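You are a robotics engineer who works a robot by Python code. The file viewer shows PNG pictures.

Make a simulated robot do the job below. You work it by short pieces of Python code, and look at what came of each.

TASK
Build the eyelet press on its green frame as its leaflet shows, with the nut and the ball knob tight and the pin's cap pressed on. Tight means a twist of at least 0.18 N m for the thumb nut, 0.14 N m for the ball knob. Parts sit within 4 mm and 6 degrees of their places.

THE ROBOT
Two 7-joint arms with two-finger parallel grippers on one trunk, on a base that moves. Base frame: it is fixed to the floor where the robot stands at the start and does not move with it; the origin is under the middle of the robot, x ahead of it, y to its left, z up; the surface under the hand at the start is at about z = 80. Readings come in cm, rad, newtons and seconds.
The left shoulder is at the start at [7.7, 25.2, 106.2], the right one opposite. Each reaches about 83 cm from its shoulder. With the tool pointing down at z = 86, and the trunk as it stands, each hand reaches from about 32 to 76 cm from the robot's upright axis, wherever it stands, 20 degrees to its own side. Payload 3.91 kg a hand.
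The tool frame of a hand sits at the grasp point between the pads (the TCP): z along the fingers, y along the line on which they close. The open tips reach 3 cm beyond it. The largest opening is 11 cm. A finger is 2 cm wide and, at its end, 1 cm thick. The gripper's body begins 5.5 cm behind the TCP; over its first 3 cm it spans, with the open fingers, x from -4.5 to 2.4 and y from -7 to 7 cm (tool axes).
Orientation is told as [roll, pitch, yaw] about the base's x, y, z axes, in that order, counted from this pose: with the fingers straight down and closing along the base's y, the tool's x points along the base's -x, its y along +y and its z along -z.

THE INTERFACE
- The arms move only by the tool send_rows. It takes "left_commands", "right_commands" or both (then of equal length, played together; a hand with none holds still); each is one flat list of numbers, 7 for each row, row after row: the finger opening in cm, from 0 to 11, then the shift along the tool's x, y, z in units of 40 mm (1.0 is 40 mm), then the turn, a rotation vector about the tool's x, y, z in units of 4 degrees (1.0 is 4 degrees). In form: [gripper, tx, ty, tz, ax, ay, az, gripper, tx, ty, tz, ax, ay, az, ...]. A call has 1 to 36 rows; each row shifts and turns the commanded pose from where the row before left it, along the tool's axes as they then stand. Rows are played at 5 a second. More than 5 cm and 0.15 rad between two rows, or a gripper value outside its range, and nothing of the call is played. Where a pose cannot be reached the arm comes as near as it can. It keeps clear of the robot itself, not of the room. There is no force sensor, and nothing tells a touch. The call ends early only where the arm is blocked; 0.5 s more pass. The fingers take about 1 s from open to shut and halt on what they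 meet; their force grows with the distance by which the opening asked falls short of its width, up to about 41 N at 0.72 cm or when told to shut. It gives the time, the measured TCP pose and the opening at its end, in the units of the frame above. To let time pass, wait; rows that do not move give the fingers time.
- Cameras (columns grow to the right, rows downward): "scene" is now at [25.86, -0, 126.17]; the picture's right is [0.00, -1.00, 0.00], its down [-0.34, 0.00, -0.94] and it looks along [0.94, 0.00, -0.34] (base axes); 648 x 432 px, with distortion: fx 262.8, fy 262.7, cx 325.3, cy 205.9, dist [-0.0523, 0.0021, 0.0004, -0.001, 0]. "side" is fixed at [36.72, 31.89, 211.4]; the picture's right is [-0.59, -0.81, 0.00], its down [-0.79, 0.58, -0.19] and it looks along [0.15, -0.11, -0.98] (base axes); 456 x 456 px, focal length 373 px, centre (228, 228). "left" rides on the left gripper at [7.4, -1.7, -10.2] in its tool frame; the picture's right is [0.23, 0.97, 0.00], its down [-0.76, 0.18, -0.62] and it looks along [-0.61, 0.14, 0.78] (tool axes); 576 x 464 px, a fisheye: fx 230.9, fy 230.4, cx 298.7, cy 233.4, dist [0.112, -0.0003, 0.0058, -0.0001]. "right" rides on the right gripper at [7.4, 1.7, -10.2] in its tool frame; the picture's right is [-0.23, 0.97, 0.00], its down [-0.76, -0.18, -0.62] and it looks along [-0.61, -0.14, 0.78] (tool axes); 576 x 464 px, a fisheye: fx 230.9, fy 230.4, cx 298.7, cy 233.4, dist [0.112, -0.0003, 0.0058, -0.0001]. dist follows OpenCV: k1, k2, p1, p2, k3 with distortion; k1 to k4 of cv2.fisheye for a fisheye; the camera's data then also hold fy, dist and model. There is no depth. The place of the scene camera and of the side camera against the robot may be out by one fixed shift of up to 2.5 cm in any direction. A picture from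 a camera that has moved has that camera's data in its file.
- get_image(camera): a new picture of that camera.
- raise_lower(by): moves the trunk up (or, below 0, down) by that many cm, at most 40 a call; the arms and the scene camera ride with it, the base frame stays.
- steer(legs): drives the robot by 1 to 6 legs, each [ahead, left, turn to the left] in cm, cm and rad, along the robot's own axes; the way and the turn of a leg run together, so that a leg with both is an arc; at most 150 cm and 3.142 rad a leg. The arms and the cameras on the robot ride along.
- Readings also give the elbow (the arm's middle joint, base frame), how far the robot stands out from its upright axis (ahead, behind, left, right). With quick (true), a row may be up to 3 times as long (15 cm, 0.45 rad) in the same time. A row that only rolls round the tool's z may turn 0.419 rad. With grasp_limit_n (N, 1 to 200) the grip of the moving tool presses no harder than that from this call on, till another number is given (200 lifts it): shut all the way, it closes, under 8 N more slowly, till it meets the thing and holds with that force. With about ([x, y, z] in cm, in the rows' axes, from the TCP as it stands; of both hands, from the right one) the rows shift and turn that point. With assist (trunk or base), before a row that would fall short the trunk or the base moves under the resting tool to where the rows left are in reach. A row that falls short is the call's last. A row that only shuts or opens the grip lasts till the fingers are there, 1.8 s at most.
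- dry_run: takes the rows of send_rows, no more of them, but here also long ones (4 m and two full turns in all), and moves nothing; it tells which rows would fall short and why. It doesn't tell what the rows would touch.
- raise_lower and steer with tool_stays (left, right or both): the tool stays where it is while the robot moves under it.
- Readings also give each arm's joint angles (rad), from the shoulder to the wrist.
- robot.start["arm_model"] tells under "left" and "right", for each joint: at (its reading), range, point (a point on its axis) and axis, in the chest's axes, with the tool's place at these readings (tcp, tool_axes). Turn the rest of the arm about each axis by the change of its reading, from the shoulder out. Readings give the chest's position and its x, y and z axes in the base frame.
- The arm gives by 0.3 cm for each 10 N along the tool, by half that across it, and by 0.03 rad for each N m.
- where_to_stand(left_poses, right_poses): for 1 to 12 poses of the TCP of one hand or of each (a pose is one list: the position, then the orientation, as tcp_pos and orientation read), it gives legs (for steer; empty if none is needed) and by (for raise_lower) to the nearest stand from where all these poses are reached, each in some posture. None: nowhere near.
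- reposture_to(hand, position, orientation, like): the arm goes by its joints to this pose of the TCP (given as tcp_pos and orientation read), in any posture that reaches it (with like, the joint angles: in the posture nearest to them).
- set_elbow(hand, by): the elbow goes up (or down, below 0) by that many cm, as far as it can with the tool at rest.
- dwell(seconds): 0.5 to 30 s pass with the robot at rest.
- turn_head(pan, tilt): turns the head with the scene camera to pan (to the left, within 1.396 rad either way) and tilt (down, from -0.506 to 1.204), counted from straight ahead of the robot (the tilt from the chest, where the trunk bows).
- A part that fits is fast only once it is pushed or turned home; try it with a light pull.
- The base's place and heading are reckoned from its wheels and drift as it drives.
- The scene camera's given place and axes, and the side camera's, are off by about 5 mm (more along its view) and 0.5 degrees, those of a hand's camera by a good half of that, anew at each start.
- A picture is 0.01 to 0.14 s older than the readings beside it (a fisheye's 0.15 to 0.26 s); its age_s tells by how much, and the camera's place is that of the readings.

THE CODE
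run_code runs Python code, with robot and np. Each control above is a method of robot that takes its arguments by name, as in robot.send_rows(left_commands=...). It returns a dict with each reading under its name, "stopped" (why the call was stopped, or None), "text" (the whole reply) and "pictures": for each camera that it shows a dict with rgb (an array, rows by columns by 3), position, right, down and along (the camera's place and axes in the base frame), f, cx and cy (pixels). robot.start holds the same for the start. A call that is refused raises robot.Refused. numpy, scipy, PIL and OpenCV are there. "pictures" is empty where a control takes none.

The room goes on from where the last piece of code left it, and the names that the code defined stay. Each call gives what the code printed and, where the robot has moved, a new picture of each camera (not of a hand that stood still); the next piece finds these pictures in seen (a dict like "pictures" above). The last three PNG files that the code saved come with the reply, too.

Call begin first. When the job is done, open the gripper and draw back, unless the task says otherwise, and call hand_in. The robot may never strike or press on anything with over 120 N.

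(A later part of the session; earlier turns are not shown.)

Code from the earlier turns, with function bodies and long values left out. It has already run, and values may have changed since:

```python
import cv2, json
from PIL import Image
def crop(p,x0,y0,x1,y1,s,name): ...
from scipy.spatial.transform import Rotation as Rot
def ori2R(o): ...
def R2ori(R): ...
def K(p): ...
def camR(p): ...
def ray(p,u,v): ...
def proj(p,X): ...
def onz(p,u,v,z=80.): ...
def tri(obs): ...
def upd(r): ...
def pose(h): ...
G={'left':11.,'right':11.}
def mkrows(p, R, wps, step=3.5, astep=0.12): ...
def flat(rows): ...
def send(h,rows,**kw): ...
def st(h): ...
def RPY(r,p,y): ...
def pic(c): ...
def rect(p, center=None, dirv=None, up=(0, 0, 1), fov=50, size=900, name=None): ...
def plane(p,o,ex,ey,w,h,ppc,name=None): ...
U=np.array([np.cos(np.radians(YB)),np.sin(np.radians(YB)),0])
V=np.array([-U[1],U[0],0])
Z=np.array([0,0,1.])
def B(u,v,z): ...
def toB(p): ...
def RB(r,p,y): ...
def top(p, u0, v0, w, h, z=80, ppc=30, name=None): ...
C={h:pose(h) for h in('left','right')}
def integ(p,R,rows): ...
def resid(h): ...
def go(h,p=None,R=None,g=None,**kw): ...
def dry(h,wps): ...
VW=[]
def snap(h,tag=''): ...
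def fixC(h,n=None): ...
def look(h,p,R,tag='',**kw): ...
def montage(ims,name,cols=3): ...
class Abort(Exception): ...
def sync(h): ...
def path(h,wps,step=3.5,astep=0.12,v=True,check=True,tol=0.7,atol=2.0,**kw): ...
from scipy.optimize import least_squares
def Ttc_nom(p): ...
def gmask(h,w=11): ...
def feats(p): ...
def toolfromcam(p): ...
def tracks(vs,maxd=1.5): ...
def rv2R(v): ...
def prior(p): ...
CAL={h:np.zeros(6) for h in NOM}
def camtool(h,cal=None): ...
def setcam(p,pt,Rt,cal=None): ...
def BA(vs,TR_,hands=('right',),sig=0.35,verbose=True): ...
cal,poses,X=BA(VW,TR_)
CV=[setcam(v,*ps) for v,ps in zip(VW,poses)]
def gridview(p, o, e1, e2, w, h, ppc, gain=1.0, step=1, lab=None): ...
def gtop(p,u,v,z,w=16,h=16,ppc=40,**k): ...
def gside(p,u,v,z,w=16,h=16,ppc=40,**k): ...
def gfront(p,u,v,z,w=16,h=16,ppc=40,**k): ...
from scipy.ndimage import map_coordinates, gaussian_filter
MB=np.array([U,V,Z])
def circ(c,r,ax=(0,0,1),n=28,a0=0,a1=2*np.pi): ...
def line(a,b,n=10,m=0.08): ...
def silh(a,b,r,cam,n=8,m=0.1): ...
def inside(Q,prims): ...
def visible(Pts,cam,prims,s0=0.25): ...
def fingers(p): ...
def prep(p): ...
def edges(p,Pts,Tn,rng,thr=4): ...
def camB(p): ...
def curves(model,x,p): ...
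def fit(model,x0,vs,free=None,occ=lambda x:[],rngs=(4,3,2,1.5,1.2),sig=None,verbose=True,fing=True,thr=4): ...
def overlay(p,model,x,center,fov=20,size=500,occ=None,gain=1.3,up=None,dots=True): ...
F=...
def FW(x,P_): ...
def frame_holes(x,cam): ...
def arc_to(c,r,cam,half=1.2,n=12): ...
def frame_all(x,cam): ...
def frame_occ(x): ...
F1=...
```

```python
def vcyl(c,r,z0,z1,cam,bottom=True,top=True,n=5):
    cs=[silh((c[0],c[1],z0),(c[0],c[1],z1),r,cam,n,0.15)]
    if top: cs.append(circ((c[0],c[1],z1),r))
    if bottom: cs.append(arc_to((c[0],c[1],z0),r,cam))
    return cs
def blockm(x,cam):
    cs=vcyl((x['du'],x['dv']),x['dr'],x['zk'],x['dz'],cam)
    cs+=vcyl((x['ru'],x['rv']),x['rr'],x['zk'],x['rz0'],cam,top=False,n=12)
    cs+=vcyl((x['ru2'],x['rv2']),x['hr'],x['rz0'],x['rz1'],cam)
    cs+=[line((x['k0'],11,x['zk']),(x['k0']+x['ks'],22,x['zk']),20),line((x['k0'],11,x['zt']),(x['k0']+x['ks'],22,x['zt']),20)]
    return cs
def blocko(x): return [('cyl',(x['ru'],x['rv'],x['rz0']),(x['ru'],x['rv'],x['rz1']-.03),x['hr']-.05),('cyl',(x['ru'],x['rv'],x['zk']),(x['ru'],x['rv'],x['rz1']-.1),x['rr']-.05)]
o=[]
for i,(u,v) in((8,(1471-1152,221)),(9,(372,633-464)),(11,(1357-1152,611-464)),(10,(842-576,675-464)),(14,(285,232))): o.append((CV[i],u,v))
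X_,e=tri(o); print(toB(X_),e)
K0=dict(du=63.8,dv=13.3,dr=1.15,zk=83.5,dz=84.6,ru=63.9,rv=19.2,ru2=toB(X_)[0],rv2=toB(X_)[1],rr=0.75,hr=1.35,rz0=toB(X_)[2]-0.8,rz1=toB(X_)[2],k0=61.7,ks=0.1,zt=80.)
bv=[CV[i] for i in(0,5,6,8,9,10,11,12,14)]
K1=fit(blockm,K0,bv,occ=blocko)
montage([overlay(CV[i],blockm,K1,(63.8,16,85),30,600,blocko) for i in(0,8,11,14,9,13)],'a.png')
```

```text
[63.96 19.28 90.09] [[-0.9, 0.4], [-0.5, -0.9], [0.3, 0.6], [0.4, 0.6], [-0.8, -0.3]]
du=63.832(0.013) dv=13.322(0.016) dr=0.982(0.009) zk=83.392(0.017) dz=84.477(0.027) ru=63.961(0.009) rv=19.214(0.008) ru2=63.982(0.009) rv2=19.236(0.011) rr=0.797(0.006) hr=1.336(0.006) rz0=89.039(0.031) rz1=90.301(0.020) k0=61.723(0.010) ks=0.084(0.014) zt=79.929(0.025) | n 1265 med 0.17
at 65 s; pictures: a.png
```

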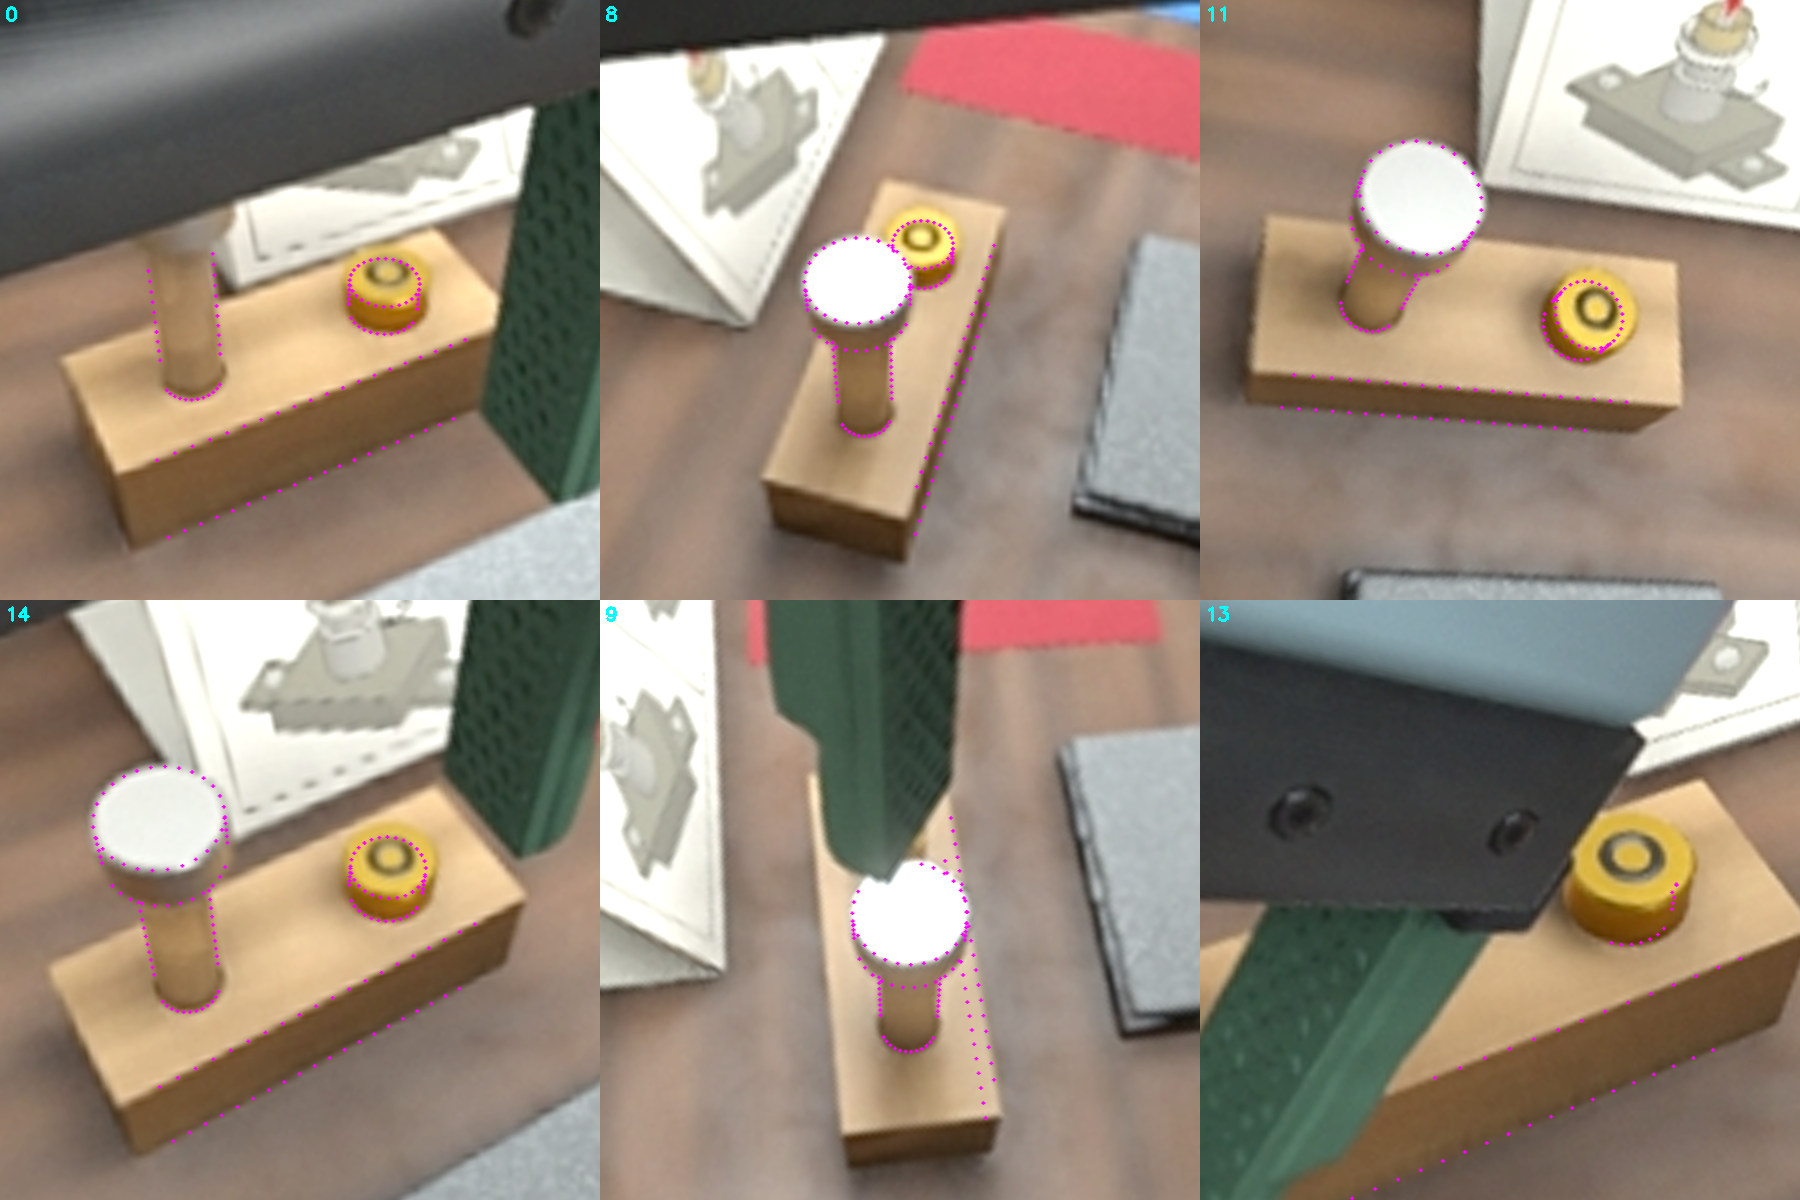

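```python
def diem(x,cam):
    c=(x['du'],x['dv'])
    return vcyl(c,x['dr'],x['zk'],x['dz'],cam)+[circ((*c,x['dz']),x['ro']),circ((*c,x['dz']),x['ri'],n=14)]
X_,e=tri([(CV[i],*proj(CV[i],B(u,v,83))) for i,u,v in((0,65.45,12.2),(8,64.3,12.0),(11,64.62,12.55),(14,64.92,12.45))]); print(toB(X_),e)
d_=toB(X_)
D1=fit(diem,dict(du=d_[0],dv=d_[1],dr=1.15,zk=83.4,dz=d_[2],ro=0.6,ri=0.35),bv+[CV[13]],occ=lambda x:blocko(K1),rngs=(2,1.5,1.2,1))
montage([overlay(CV[i],diem,D1,(63.8,13.2,84),12,400) for i in(0,8,11,14,12,13)],'a.png')
print(robot.start['text'])
```

```text
[64.   13.17 84.6 ] [[0.1, -0.1], [0.1, 0.2], [0.1, -0.0], [-0.0, -0.0]]
du=63.957(0.010) dv=13.172(0.011) dr=1.248(0.006) zk=83.545(0.025) dz=84.690(0.019) ro=0.620(0.005) ri=0.341(0.008) | n 747 med 0.15
clock: 0.0
left_tcp_pos: [33.66, 14.08, 117.57]
left_orientation: [0.0, -0.001, 0.0]
left_grip_width: 11.03
left_joint angles: [2.644, 0.578, -1.141, 1.927, 2.288, -2.011, 1.616]
left_elbow: [32.78, 41.22, 121.82]
right_tcp_pos: [40.86, -13.96, 115.86]
right_orientation: [-0.001, 0.001, 0.0]
right_grip_width: 11.0
right_joint angles: [2.599, 0.557, -1.246, 1.77, -1.021, 2.011, -1.737]
right_elbow: [33.89, -40.47, 120.54]
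trunk travel left (down, up): [-32.5, 18.9]
robot x, y, heading: [-0.09, -0.12, 0.0]
stands out: [45.5, 31.1, 48.4, 47.6]
chest position: [6.02, 0.01, 107.27]
chest axes: [[0.8457, 0.0, -0.5337], [0.0, 1.0, 0.0], [0.5337, 0.0, 0.8457]]
head pan, tilt: [0.0, 0.351]
at 65 s; pictures: a.png
```

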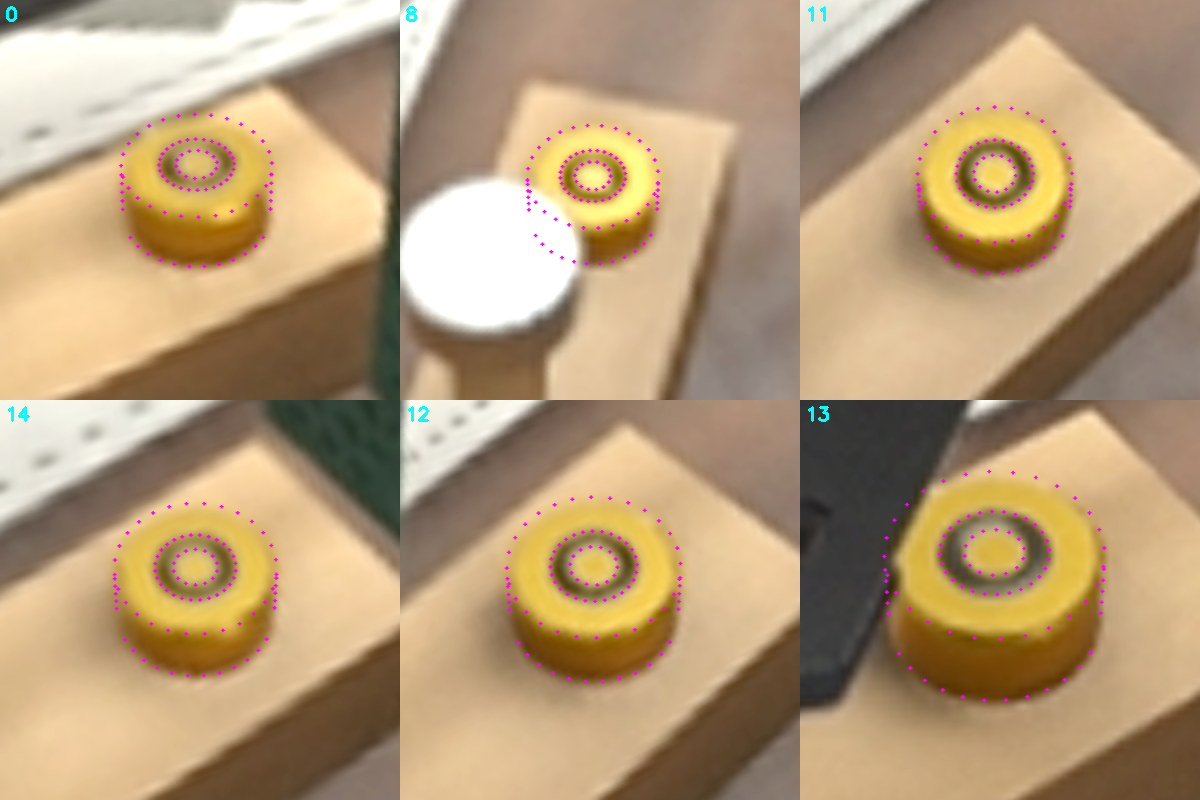

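```python
go('right',B(50,15,102),RB(0,0,0))
n1=len(VW)
for p,R in [(B(58,56,100),RB(0,0,0)),(B(55,55,95),RB(-30,0,0)),(B(52,54,97),RB(0,-10,-50)),(B(52,54,100),RB(0,-15,-90)),(B(50,56,100),RB(0,0,-150)),(B(52,52,103),RB(0,0,-60)),(B(45,42,98),RB(0,-25,0)),(B(52,45,104),RB(0,0,50)),(B(58,50,104),RB(0,0,90)),(B(60,48,104),RB(0,0,10))]:
    try: look('left',p,R,'cal')
    except Abort as e: print('skip',e)
montage(VW[n1:],'a.png')
```

```text
right B [ 50.04  15.16 102.16] res [ 0.04  0.16  0.16 -0.11 -0.29  0.29] w 11.0 q [ 2.36  0.69 -1.45  1.77 -1.34  1.8  -2.04] t 65.8
left B [ 58.13  55.91 100.39] res [ 0.13 -0.09  0.39  0.   -0.11  0.23] w 11.03 q [ 2.26  0.64 -1.41  1.47  1.66 -1.82  0.87] t 67.2
left B [55.25 55.08 95.09] res [ 0.25  0.08  0.09 -0.25 -0.06  0.4 ] w 11.03 q [ 2.    0.89 -1.22  1.67  1.88 -1.45  0.8 ] t 69.0
left B [52.12 54.   97.3 ] res [ 0.12 -0.    0.3   0.02  0.02  0.15] w 11.03 q [ 2.15  0.81 -1.29  1.87  1.63 -1.68  0.21] t 71.7
left B [ 52.06  53.92 100.2 ] res [ 0.06 -0.08  0.2  -0.18  0.33 -0.16] w 11.03 q [ 2.15  0.8  -1.2   1.75  1.8  -1.72 -0.55] t 73.8
left B [ 50.18  55.99 100.14] res [ 0.18 -0.01  0.14  0.17  0.16 -0.  ] w 11.03 q [ 2.34  0.79 -1.42  1.81  1.78 -1.82 -1.54] t 76.4
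left B [ 52.07  52.1  103.21] res [ 0.07  0.1   0.21 -0.12  0.2   0.53] w 11.03 q [ 2.46  0.65 -1.52  1.67  1.86 -1.79  0.04] t 80.1
left B [45.21 41.86 98.18] res [ 0.21 -0.14  0.18 -0.15 -0.33  0.21] w 11.03 q [ 2.49  0.52 -1.62  2.18  1.46 -1.54  1.69] t 83.1
left B [ 52.21  44.89 104.14] res [ 0.21 -0.11  0.14 -0.34  0.13  0.13] w 11.03 q [ 2.49  0.47 -1.55  1.58  1.9  -1.74  2.03] t 85.8
left B [ 58.22  49.97 104.05] res [ 0.22 -0.03  0.05 -0.17 -0.06  0.47] w 11.03 q [ 2.5   0.48 -1.66  1.36  1.87 -1.72  2.48] t 87.9
left B [ 60.17  48.09 104.37] res [ 0.17  0.09  0.37 -0.17 -0.03 -0.14] w 11.03 q [ 2.44  0.39 -1.55  1.22  1.8  -1.79  1.04] t 91.2
at 92 s; pictures: scene, right, left, side, a.png
```

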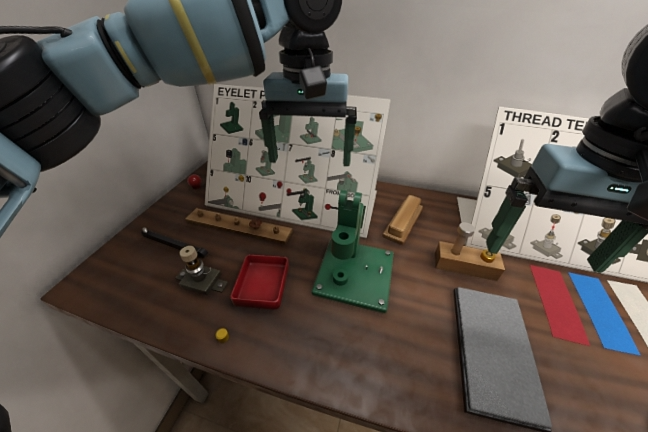

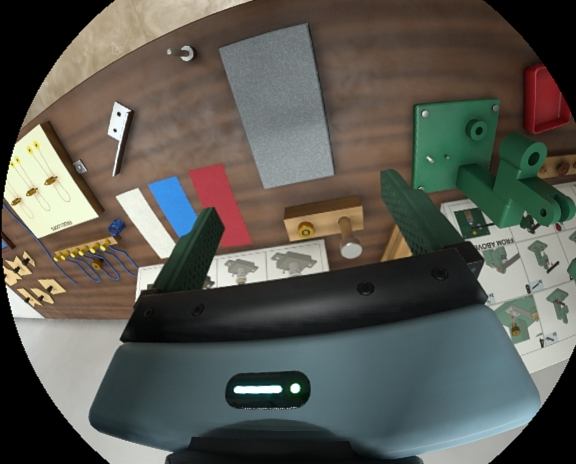

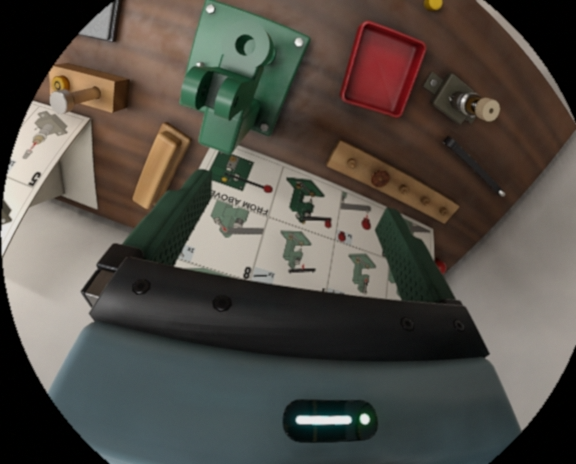

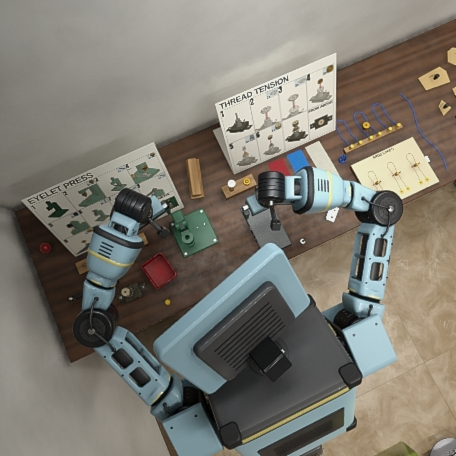

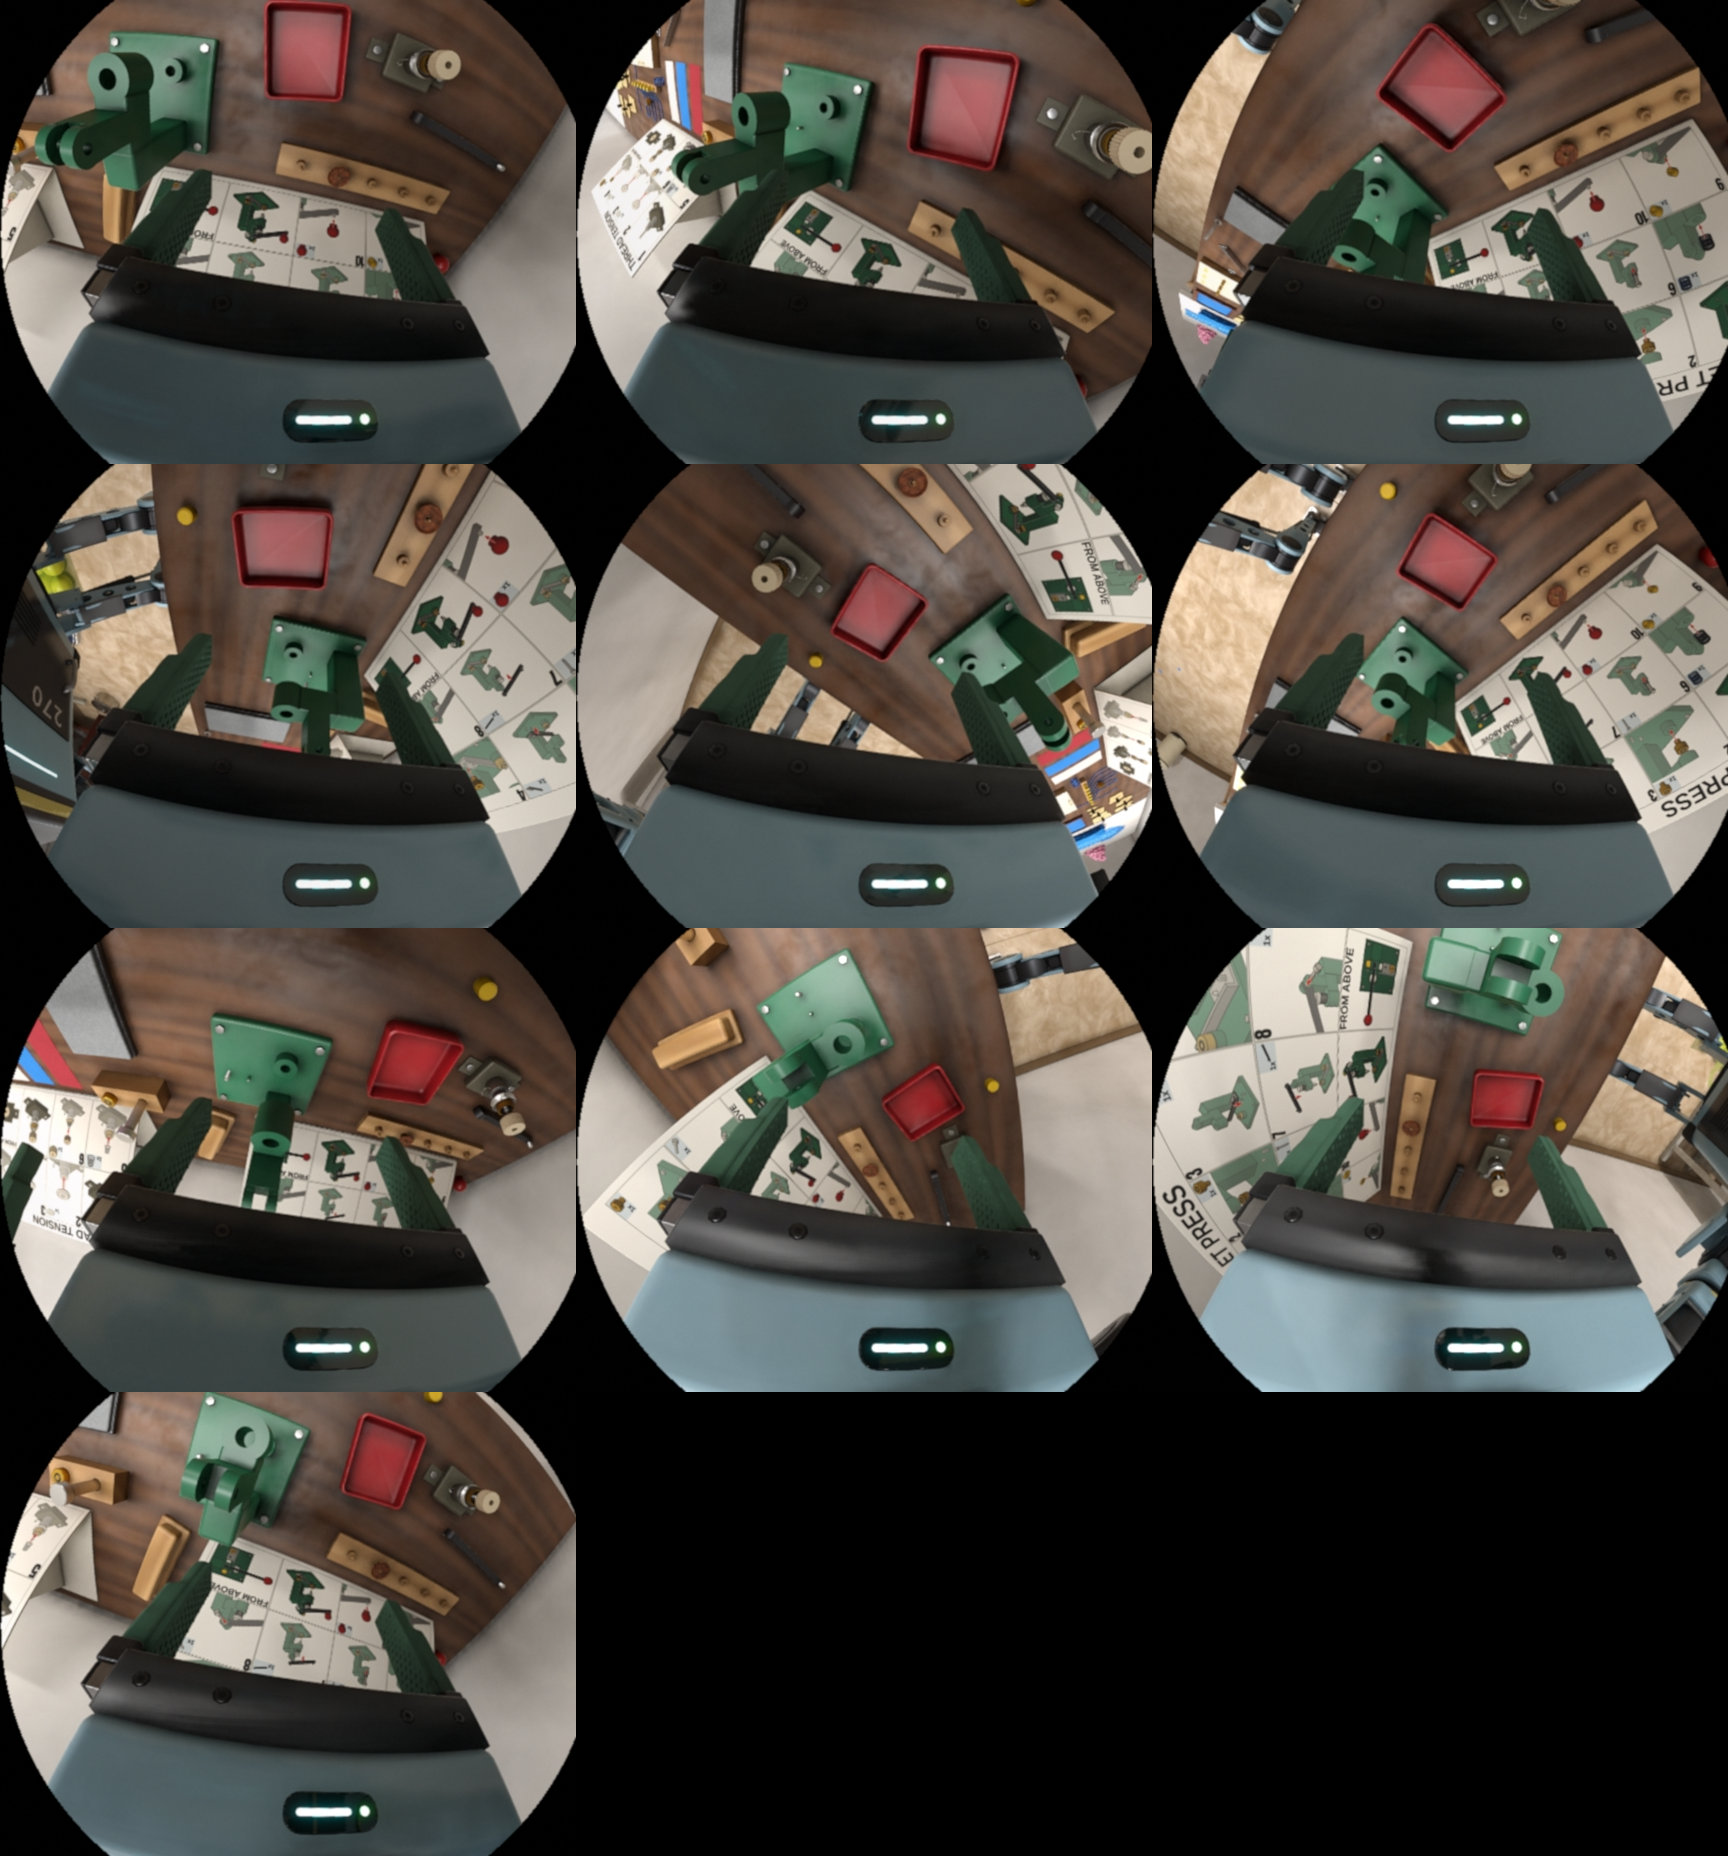

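```python
fixC('left'); fixC('right')
for v_ in VW:
    if 'F' not in v_: v_['F']=feats(v_)
TR_=tracks(VW); print(len(TR_),np.bincount([i for t in TR_ for i,_ in t[2]]))
cal,poses,X=BA(VW,TR_,hands=('right','left'))
CAL.update(cal)
CV=[setcam(v,*ps) for v,ps in zip(VW,poses)]
Fr=fit(frame_all,F1,CV[:n1],free='u v yaw zp zb zh zh0 pz'.split(),occ=frame_occ,rngs=(2,1.5,1.2))
Fl=fit(frame_all,F1,CV[n1:],free='u v yaw zp zb zh zh0 pz'.split(),occ=frame_occ,rngs=(2,1.5,1.2))
for i in range(n1,len(VW)): print(i,toB(poses[i][0]-VW[i]['C'][0]),toB(np.degrees(Rot.from_matrix(poses[i][1]@VW[i]['C'][1].T).as_rotvec())))
```

```text
fix left [ 0.16 -0.02  0.21 -0.12  0.03  0.18] 10
fix right [-0.07  0.03  0.16 -0.15 -0.13  0.21] 3
1113 [138 102 158 257 183 397 486 212 129  83 285 146 326 139 266 137 104 225 215 136 283 133 107 323 200]
median err 0.14556233660700074
right [ 0.03  0.2  -0.01] [-0.14  0.27  0.01] sd [0.03 0.03 0.07] [0.03 0.03 0.05]
left [-0.15 -0.05  0.72] [-0.06 -0.1  -0.15] sd [0.03 0.03 0.07] [0.03 0.03 0.05]
pose delta rms [0.04 0.05 0.04] [0.03 0.03 0.06]
u=53.161(0.002) v=40.301(0.002) yaw=-0.009(0.000) zp=81.365(0.011) zb=82.716(0.006) zh=92.969(0.003) zh0=89.369(0.009) pz=97.611(0.003) | n 3414 med 0.19
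u=53.147(0.003) v=40.316(0.003) yaw=-0.010(0.001) zp=81.469(0.018) zb=82.590(0.015) zh=92.916(0.007) zh0=89.447(0.012) pz=97.563(0.006) | n 2150 med 0.37
15 [ 0.12 -0.05  0.28] [-0.02 -0.11  0.21]
16 [0.19 0.14 0.23] [-0.2  -0.11  0.34]
17 [0.15 0.   0.27] [-0.06  0.16  0.34]
18 [ 0.07 -0.05  0.33] [-0.2   0.24  0.05]
19 [ 0.14 -0.05  0.24] [0.07 0.24 0.19]
20 [0.11 0.03 0.26] [-0.19  0.16  0.39]
21 [ 0.18 -0.08  0.27] [-0.23 -0.19  0.08]
22 [ 0.24 -0.04  0.27] [-0.3  -0.01  0.2 ]
23 [0.23 0.07 0.25] [-0.03 -0.12  0.34]
24 [0.23 0.04 0.42] [-0.15 -0.08  0.06]
at 92 s; pictures: none, as the robot has not moved
```

```python
F1=fit(frame_all,F1,CV[:n1],free='u v yaw zp zb zh zh0 pu pz su v1 v2 bu0 bu1 bv0 bv1 zbolt zpe u0 u1 va vb'.split(),occ=frame_occ,rngs=(1.5,1.2))
def cam(p,useC=True):
    # calibrated camera from the averaged pose
    a,Ra=prior(p)
    if useC and p.get('C') is not None:
        b,Rb=p['C']; a=(a+b)/2; Ra=rv2R(Rot.from_matrix(Rb@Ra.T).as_rotvec()/3)@Ra
    return setcam(p,a,Ra)
go('left',B(48,50,104),RB(0,0,0))
go('right',B(42,27,96),RB(0,0,0),3.0)
go('left',B(48,45,100),RB(-65,0,0))
upd(robot.dwell(seconds=0.5))
gl=cam(snap('left','grip')); gr=cam(snap('right','grip'))
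Image.fromarray(gside(gl,42,28.5,102,28,24,40,gain=1.6)).save('a.png')
```

```text
u=53.159(0.002) v=40.300(0.002) yaw=-0.009(0.000) zp=81.366(0.011) zb=82.718(0.006) zh=92.970(0.003) zh0=89.371(0.009) pu=3.592(0.004) pz=97.612(0.003) su=3.801(0.008) v1=-4.325(0.011) v2=-7.141(0.010) bu0=-2.808(0.006) bu1=8.785(0.009) bv0=-8.030(0.006) bv1=3.304(0.008) zbolt=81.663(0.010) zpe=81.443(0.023) u0=-3.693(0.010) u1=9.804(0.017) va=-8.988(0.016) vb=4.202(0.016) | n 3426 med 0.19
left B [ 48.07  50.05 103.95] res [ 0.07  0.05 -0.05 -0.11 -0.23  0.17] w 11.03 q [ 2.48  0.66 -1.5   1.82  1.91 -1.77  1.22] t 93.0
right B [41.89 26.99 95.81] res [-0.11 -0.01 -0.19  0.29 -0.11 -0.11] w 2.98 q [ 2.32  0.46 -1.49  2.   -1.36  1.64 -1.6 ] t 94.6
left B [48.04 44.91 99.97] res [ 0.04 -0.09 -0.03 -0.2  -0.29  0.11] w 11.03 q [ 1.86  0.99 -1.17  1.99  2.23 -0.86  0.77] t 97.0
at 97 s; pictures: scene, right, left, side, a.png
```

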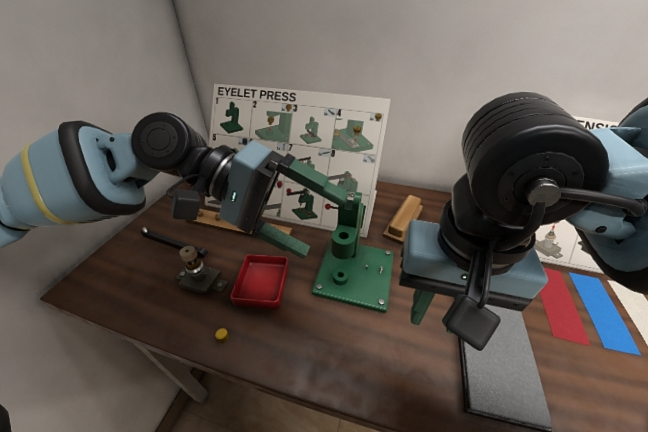

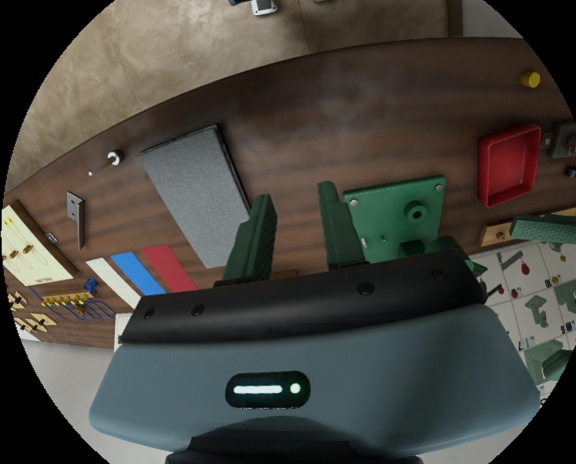

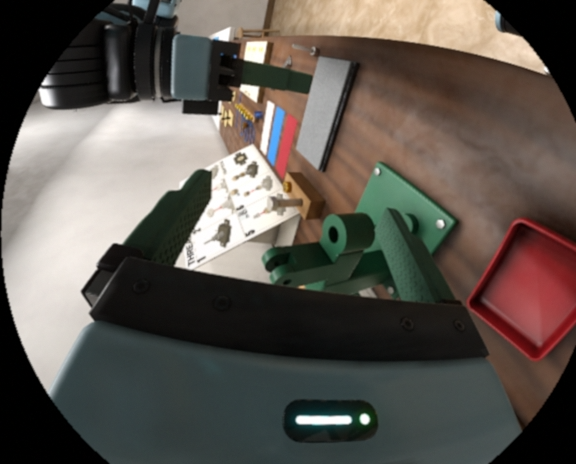

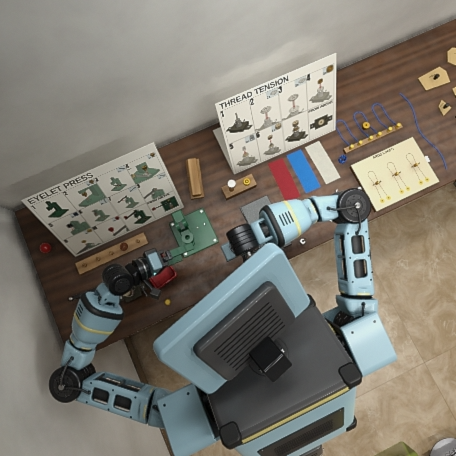

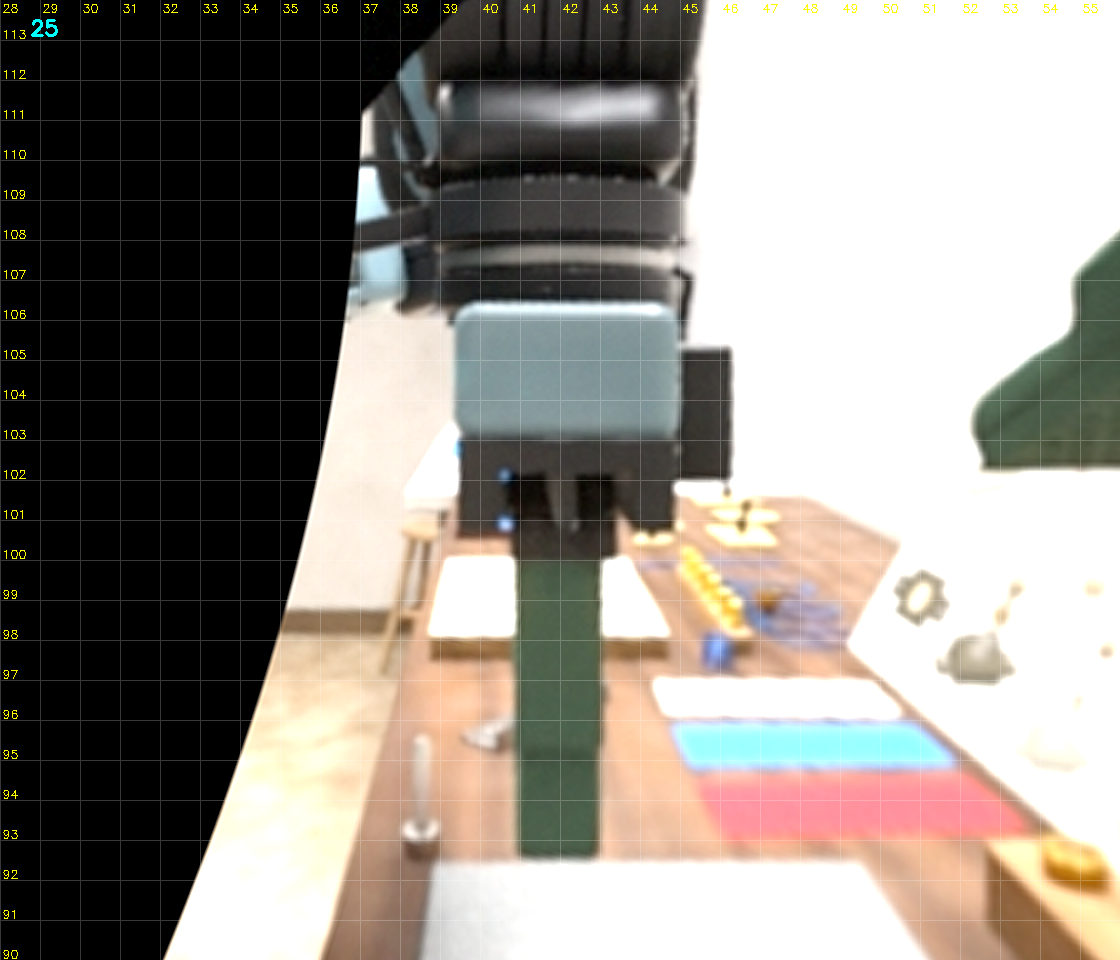

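```python
go('right',B(46,24,94),RB(0,0,65))
upd(robot.dwell(seconds=0.5))
gl2=cam(snap('left','grip')); gr2=cam(snap('right','grip'))
def toolview(p,tool,o,e1,e2,w,h,ppc,gain=1.5):
    pt,Rt=tool; q=dict(p); M=MB.T@Rt.T
    q.update(position=M@(p['position']-pt),right=M@p['right'],down=M@p['down'],along=M@p['along'])
    return gridview(q,o,e1,e2,w,h,ppc,gain)
a=toolview(gl2,gr2['tool'],(-2.4,0,-6),(0,1,0),(0,0,1),22,22,36)
go('right',B(42,22,93),RB(0,0,-90))
upd(robot.dwell(seconds=0.5))
gl3=cam(snap('left','grip')); gr3=cam(snap('right','grip'))
b=toolview(gl3,gr3['tool'],(1,0,-6),(0,1,0),(0,0,1),22,22,36)
go('right',B(50,24,93),RB(0,0,0))
upd(robot.dwell(seconds=0.5))
gl4=cam(snap('left','grip')); gr4=cam(snap('right','grip'))
c=toolview(gl4,gr4['tool'],(3,1.7,-6),(-1,0,0),(0,0,1),22,22,36)
montage([a,b,c],'a.png',2)
```

```text
right B [45.96 23.95 93.97] res [-0.04 -0.05 -0.03  0.16 -0.07 -0.14] w 2.98 q [ 2.21  0.53 -1.46  1.92 -1.46  1.68 -2.89] t 99.9
right B [42.04 22.11 93.08] res [ 0.04  0.11  0.08  0.17 -0.29 -0.24] w 2.98 q [ 2.29  0.62 -1.58  2.1  -1.42  1.58 -0.1 ] t 105.4
right B [49.97 24.1  92.95] res [-0.03  0.1  -0.05  0.17  0.17 -0.11] w 2.98 q [ 2.19  0.48 -1.51  1.76 -1.49  1.65 -1.88] t 109.1
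at 110 s; pictures: scene, right, side, a.png
```

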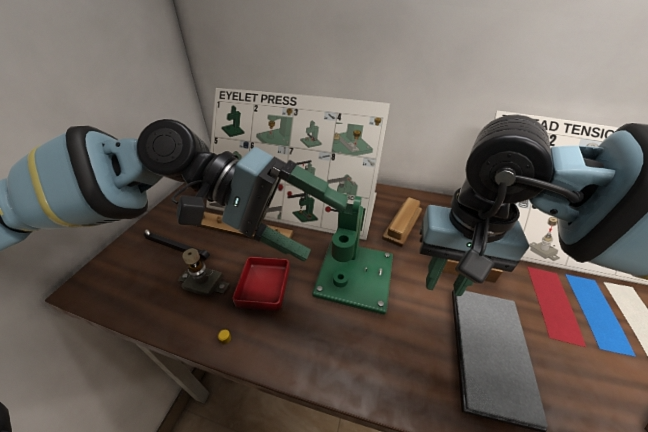

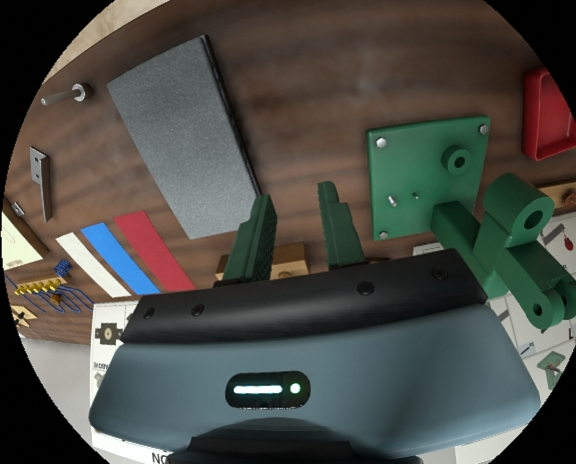

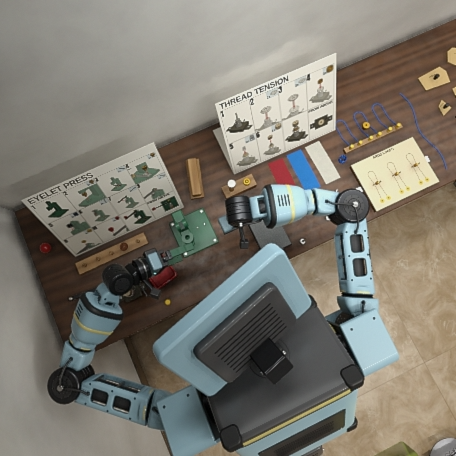

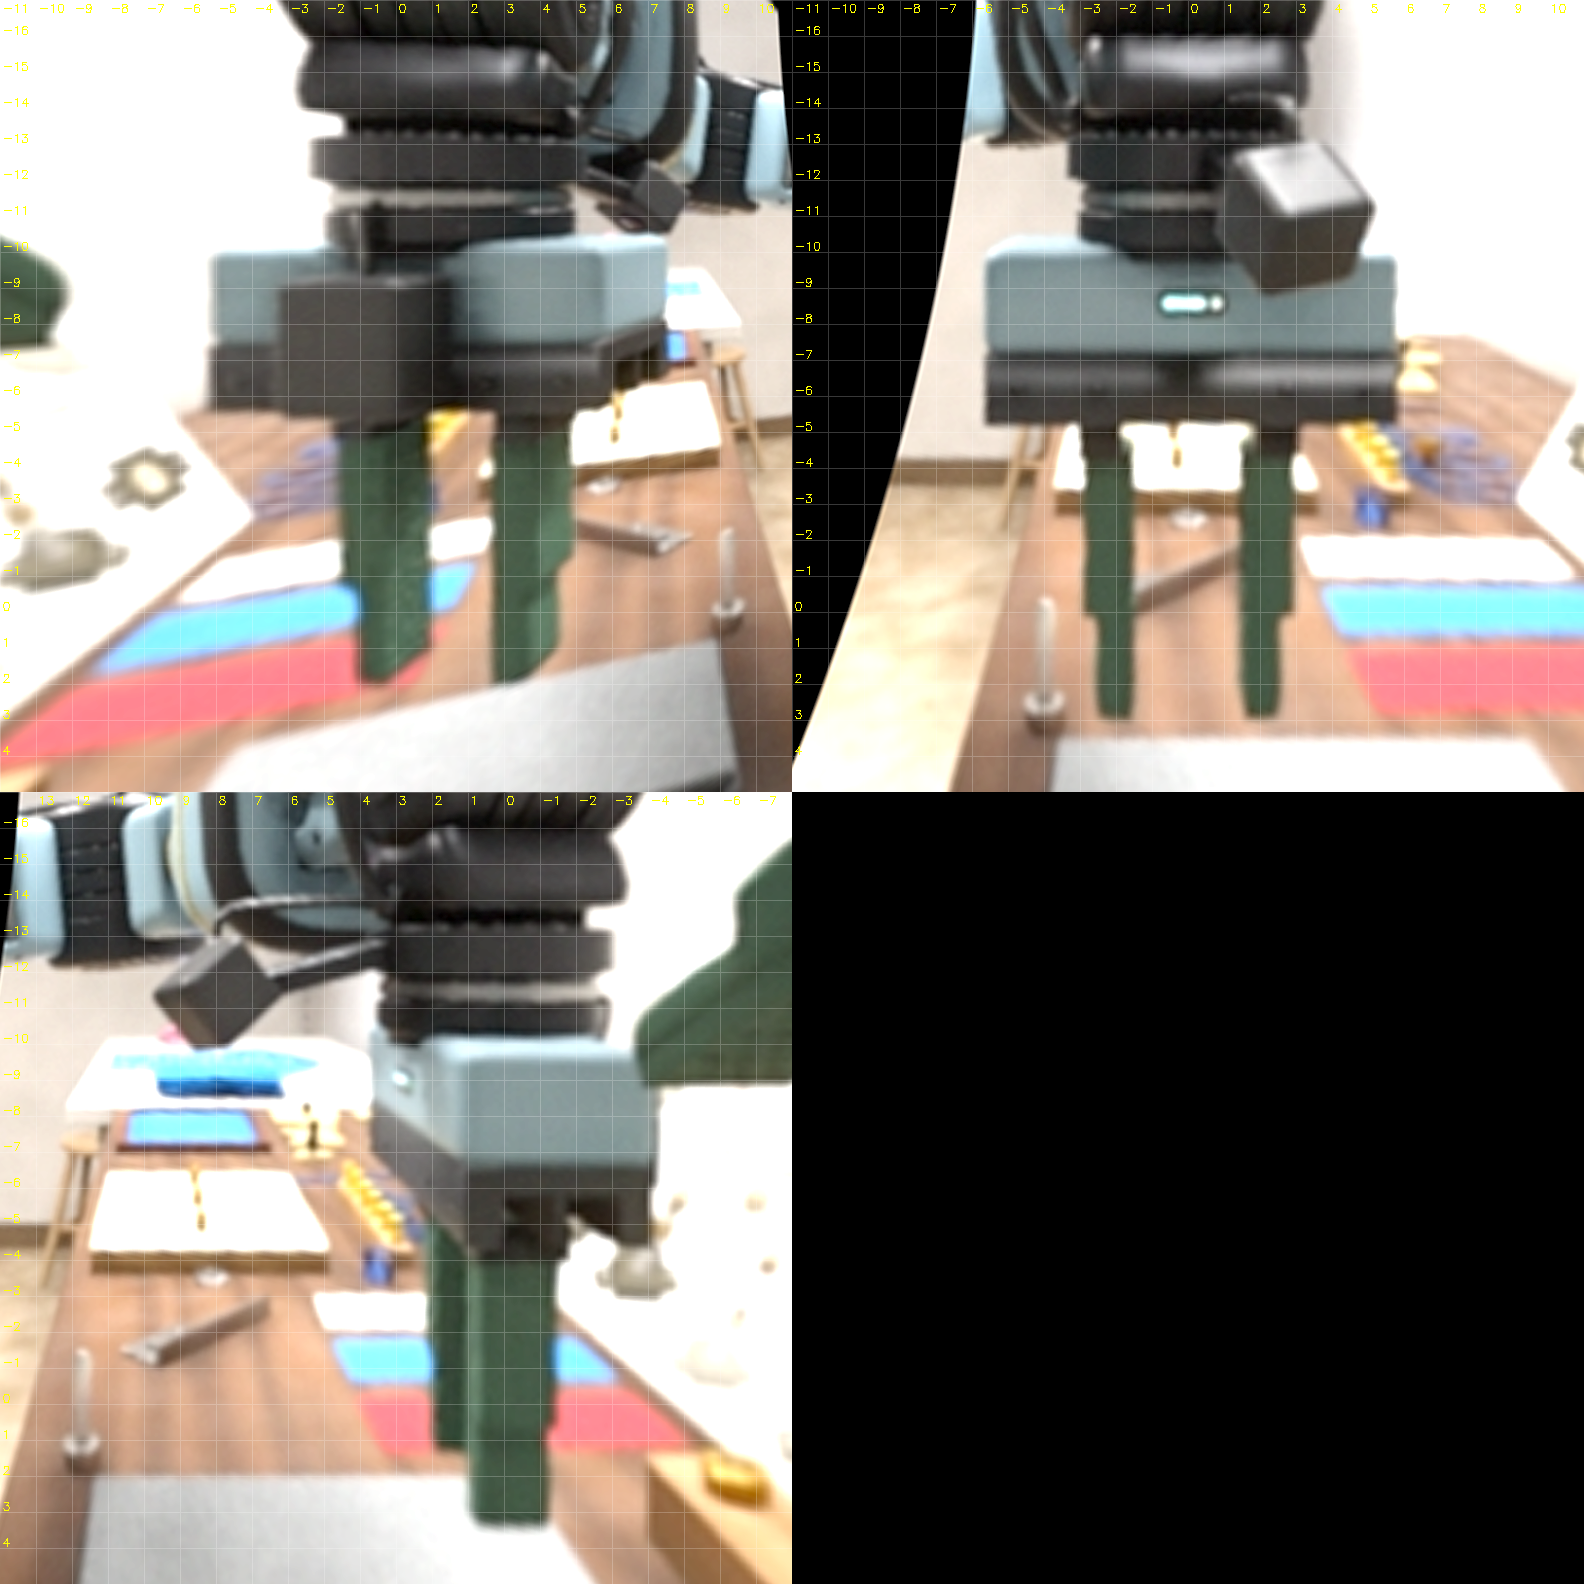

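```python
def boxpts(lo,hi,d=0.5):
    g=[np.linspace(a,b,max(2,int(np.ceil((b-a)/d))+1)) for a,b in zip(lo,hi)]
    Q=np.stack(np.meshgrid(*g,indexing='ij'),-1).reshape(-1,3)
    return Q[np.any(np.isclose(Q,lo)|np.isclose(Q,hi),1)]
def cylpts(r,z0,z1,d=1.0):
    t=np.linspace(0,2*np.pi,24,endpoint=False); return np.array([(r*np.cos(a),r*np.sin(a),z) for a in t for z in np.arange(z0,z1+.01,d)])
_body=np.vstack([boxpts((-2.4,-5.5,-10.2),(2.4,5.5,-5.4),.7),boxpts((-4.5,-1.9,-9.4),(-2.4,1.9,-5.6),.7),cylpts(3.4,-15,-10),cylpts(5.2,-24,-15)])
def grippts(h,w):
    sg=1 if h=='right' else -1
    f=np.vstack([boxpts((-1,w/2,0),(1,w/2+1,3)),boxpts((-1.05,w/2,-5.5),(1.05,w/2+1.4,0),.7)])
    return {'finger':np.vstack([f,f*[1,-1,1]]),'body':_body,'cam':boxpts((6.3,1.9*sg-1.7,-13.3),(10.1,1.9*sg+1.7,-9.4),.9)}
def sdf(Q,pr):
    if pr[0]=='box':
        c=(np.array(pr[1])+pr[2])/2; hh=(np.array(pr[2])-pr[1])/2; q=abs(Q-c)-hh
    elif pr[0]=='obox': q=abs((Q-pr[1])@pr[2])-np.array(pr[3])
    elif pr[0]=='cyl':
        a=np.array(pr[1],float); d=np.array(pr[2],float)-a; L=np.linalg.norm(d); d/=L; t=(Q-a)@d
        q=np.stack([np.linalg.norm(Q-a-t[:,None]*d,axis=1)-pr[3],abs(t-L/2)-L/2],1)
    return np.linalg.norm(np.maximum(q,0),axis=1)+np.minimum(q.max(1),0)
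def leaf(u0,v0,v1): 
    s=np.array([.5,0,.866]); n=np.array([.866,0,-.5]); return ('obox',np.array([u0,(v0+v1)/2,80])+s*14.9+n*1,np.array([s,[0,1,0],n]).T,(15,(v1-v0)/2,1))
fu,fv=F1['u'],F1['v']
OB={'table':('box',(33,-150,75),(93,96,80)),'plate':('box',(fu-3.8,fv-9.1,80),(fu+9.9,fv+4.4,81.37)),'boss':('cyl',(fu,fv,81),(fu,fv,82.72),1.4),
 'head':('cyl',(fu,fv,89.37),(fu,fv,92.97),1.9),'arm':('box',(fu,fv-1.7,89.37),(fu+9.5,fv+1.7,92.97)),'col':('box',(fu+5.7,fv-1.8,80),(fu+9.5,fv+1.8,92.97)),
 'fork':('box',(fu+2.25,fv-1.7,92),(fu+4.95,fv+1.66,97.6)),'forktop':('cyl',(fu+3.59,fv-1.7,97.61),(fu+3.59,fv+1.64,97.61),1.34),
 'block':('box',(61.7,10.3,80),(66.2,22,83.43)),'ram':('cyl',(63.97,19.2,83),(63.97,19.2,90.35),1.35),'mat':('box',(37.5,9,80),(57,20.5,81.6)),
 'leafL':leaf(66,37.5,81),'leafR':leaf(68.5,-29,15),'wood':('box',(66,26,80),(80,35,83.5)),'tray':('box',(45,48,80),(58,59,83)),'tens':('box',(44,60.5,80),(49.5,71.5,87.5)),'rack':('box',(59,53,80),(65,80.5,83.5)),
 'pin':('cyl',(36.4,4.4,80),(36.4,4.4,86),1.0),'frog':('box',(35,-50,80),(53,-24.5,82))}
def clear(h,p,R,w=None,skip=(),show=3,other=True):
    w=G[h] if w is None else w; out=[]; ob=dict(OB)
    if other:
        o='left' if h=='right' else 'right'; po,Ro=C[o]; wo=G[o]; M=MB@Ro; sg=1 if o=='right' else -1
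        ob['o_body']=('obox',MB@(po+Ro@[-1,0,-7.8]),M,(3.5,5.5,2.4)); ob['o_wrist']=('obox',MB@(po+Ro@[0,0,-17]),M,(4.5,4.5,7)); ob['o_cam']=('obox',MB@(po+Ro@[8.2,1.9*sg,-11.3]),M,(1.9,1.7,1.9))
        for s_ in(1,-1): ob['o_f%d'%s_]=('obox',MB@(po+Ro@[0,s_*(wo/2+.65),-1.2]),M,(1,.65,4.2))
    for k,Q in grippts(h,w).items():
        Q=(p+Q@R.T)@MB.T
        for n,pr in ob.items():
            if n not in skip: out.append((round(float(sdf(Q,pr).min()),2),k,n))
    out.sort(); return out[:show]
def clearpath(h,wps,skip=(),n=8):
    p0,R0_=C[h]; w0=G[h]; res=[]
    for x in wps:
        x=list(x)+[None]*(3-len(x)); p1=p0 if x[0] is None else x[0]; R1=R0_ if x[1] is None else x[1]; w1=w0 if x[2] is None else x[2]
        rv=Rot.from_matrix(R0_.T@R1).as_rotvec()
        res.append(min(clear(h,p0+(p1-p0)*t,R0_@rv2R(rv*t),w1,skip,1)[0] for t in np.linspace(1/n,1,n))); p0,R0_,w0=p1,R1,w1
    return res
def safe(h,wps,margin=0.5,skip=(),**kw):
    c=clearpath(h,wps,skip); print('clear',c)
    if min(c)[0]<margin: raise Abort('clearance')
    return path(h,wps,**kw)
def at(pt_tool,Pb,R): return B(*Pb)-R@np.array(pt_tool,float)
D1=fit(diem,D1,[CV[i] for i in(0,5,6,8,9,10,11,12,13,14)],occ=lambda x:blocko(K1),rngs=(1.2,1))
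Rd=RB(0,-55,0)
pd=at((1,0,3),(D1['du']+0.15,D1['dv'],83.65),Rd); print(toB(pd),clear('right',pd,Rd,4.0,show=5))
pp=at((1,0,3),(fu+0.15,fv,82.72+0.2+1.8),Rd); print(toB(pp),clear('right',pp,Rd,2.4,show=5,other=False))
safe('left',[(B(48,58,102),RB(-30,0,0))])
safe('right',[(pd+6*Z-2*U,Rd,4.2)])
```

```text
du=63.965(0.010) dv=13.143(0.011) dr=1.249(0.006) zk=83.567(0.025) dz=84.711(0.019) ro=0.621(0.005) ri=0.341(0.008) | n 747 med 0.15
[62.23 13.14 86.19] [(0.22, 'finger', 'block'), (1.54, 'finger', 'ram'), (1.71, 'cam', 'mat'), (3.31, 'cam', 'table'), (3.58, 'body', 'ram')]
[51.43 40.3  87.26] [(0.8, 'finger', 'head'), (1.69, 'finger', 'arm'), (2.0, 'finger', 'boss'), (2.19, 'body', 'head'), (3.35, 'finger', 'plate')]
clear [(5.83, 'finger', 'head')]
left B [ 48.15  57.81 101.96] res [ 0.15 -0.19 -0.04 -0.02  0.06  0.23] w 11.03 q [ 2.15  1.08 -1.24  1.89  2.04 -1.49  0.9 ] t 111.2
clear [(1.47, 'finger', 'ram')]
right B [60.31 13.21 92.13] res [ 0.08  0.07 -0.06  0.07 -0.06  0.04] w 4.19 q [ 2.09  0.85 -1.64  2.08 -2.59  1.24 -1.72] t 113.3
at 113 s; pictures: scene, right, left, side
```

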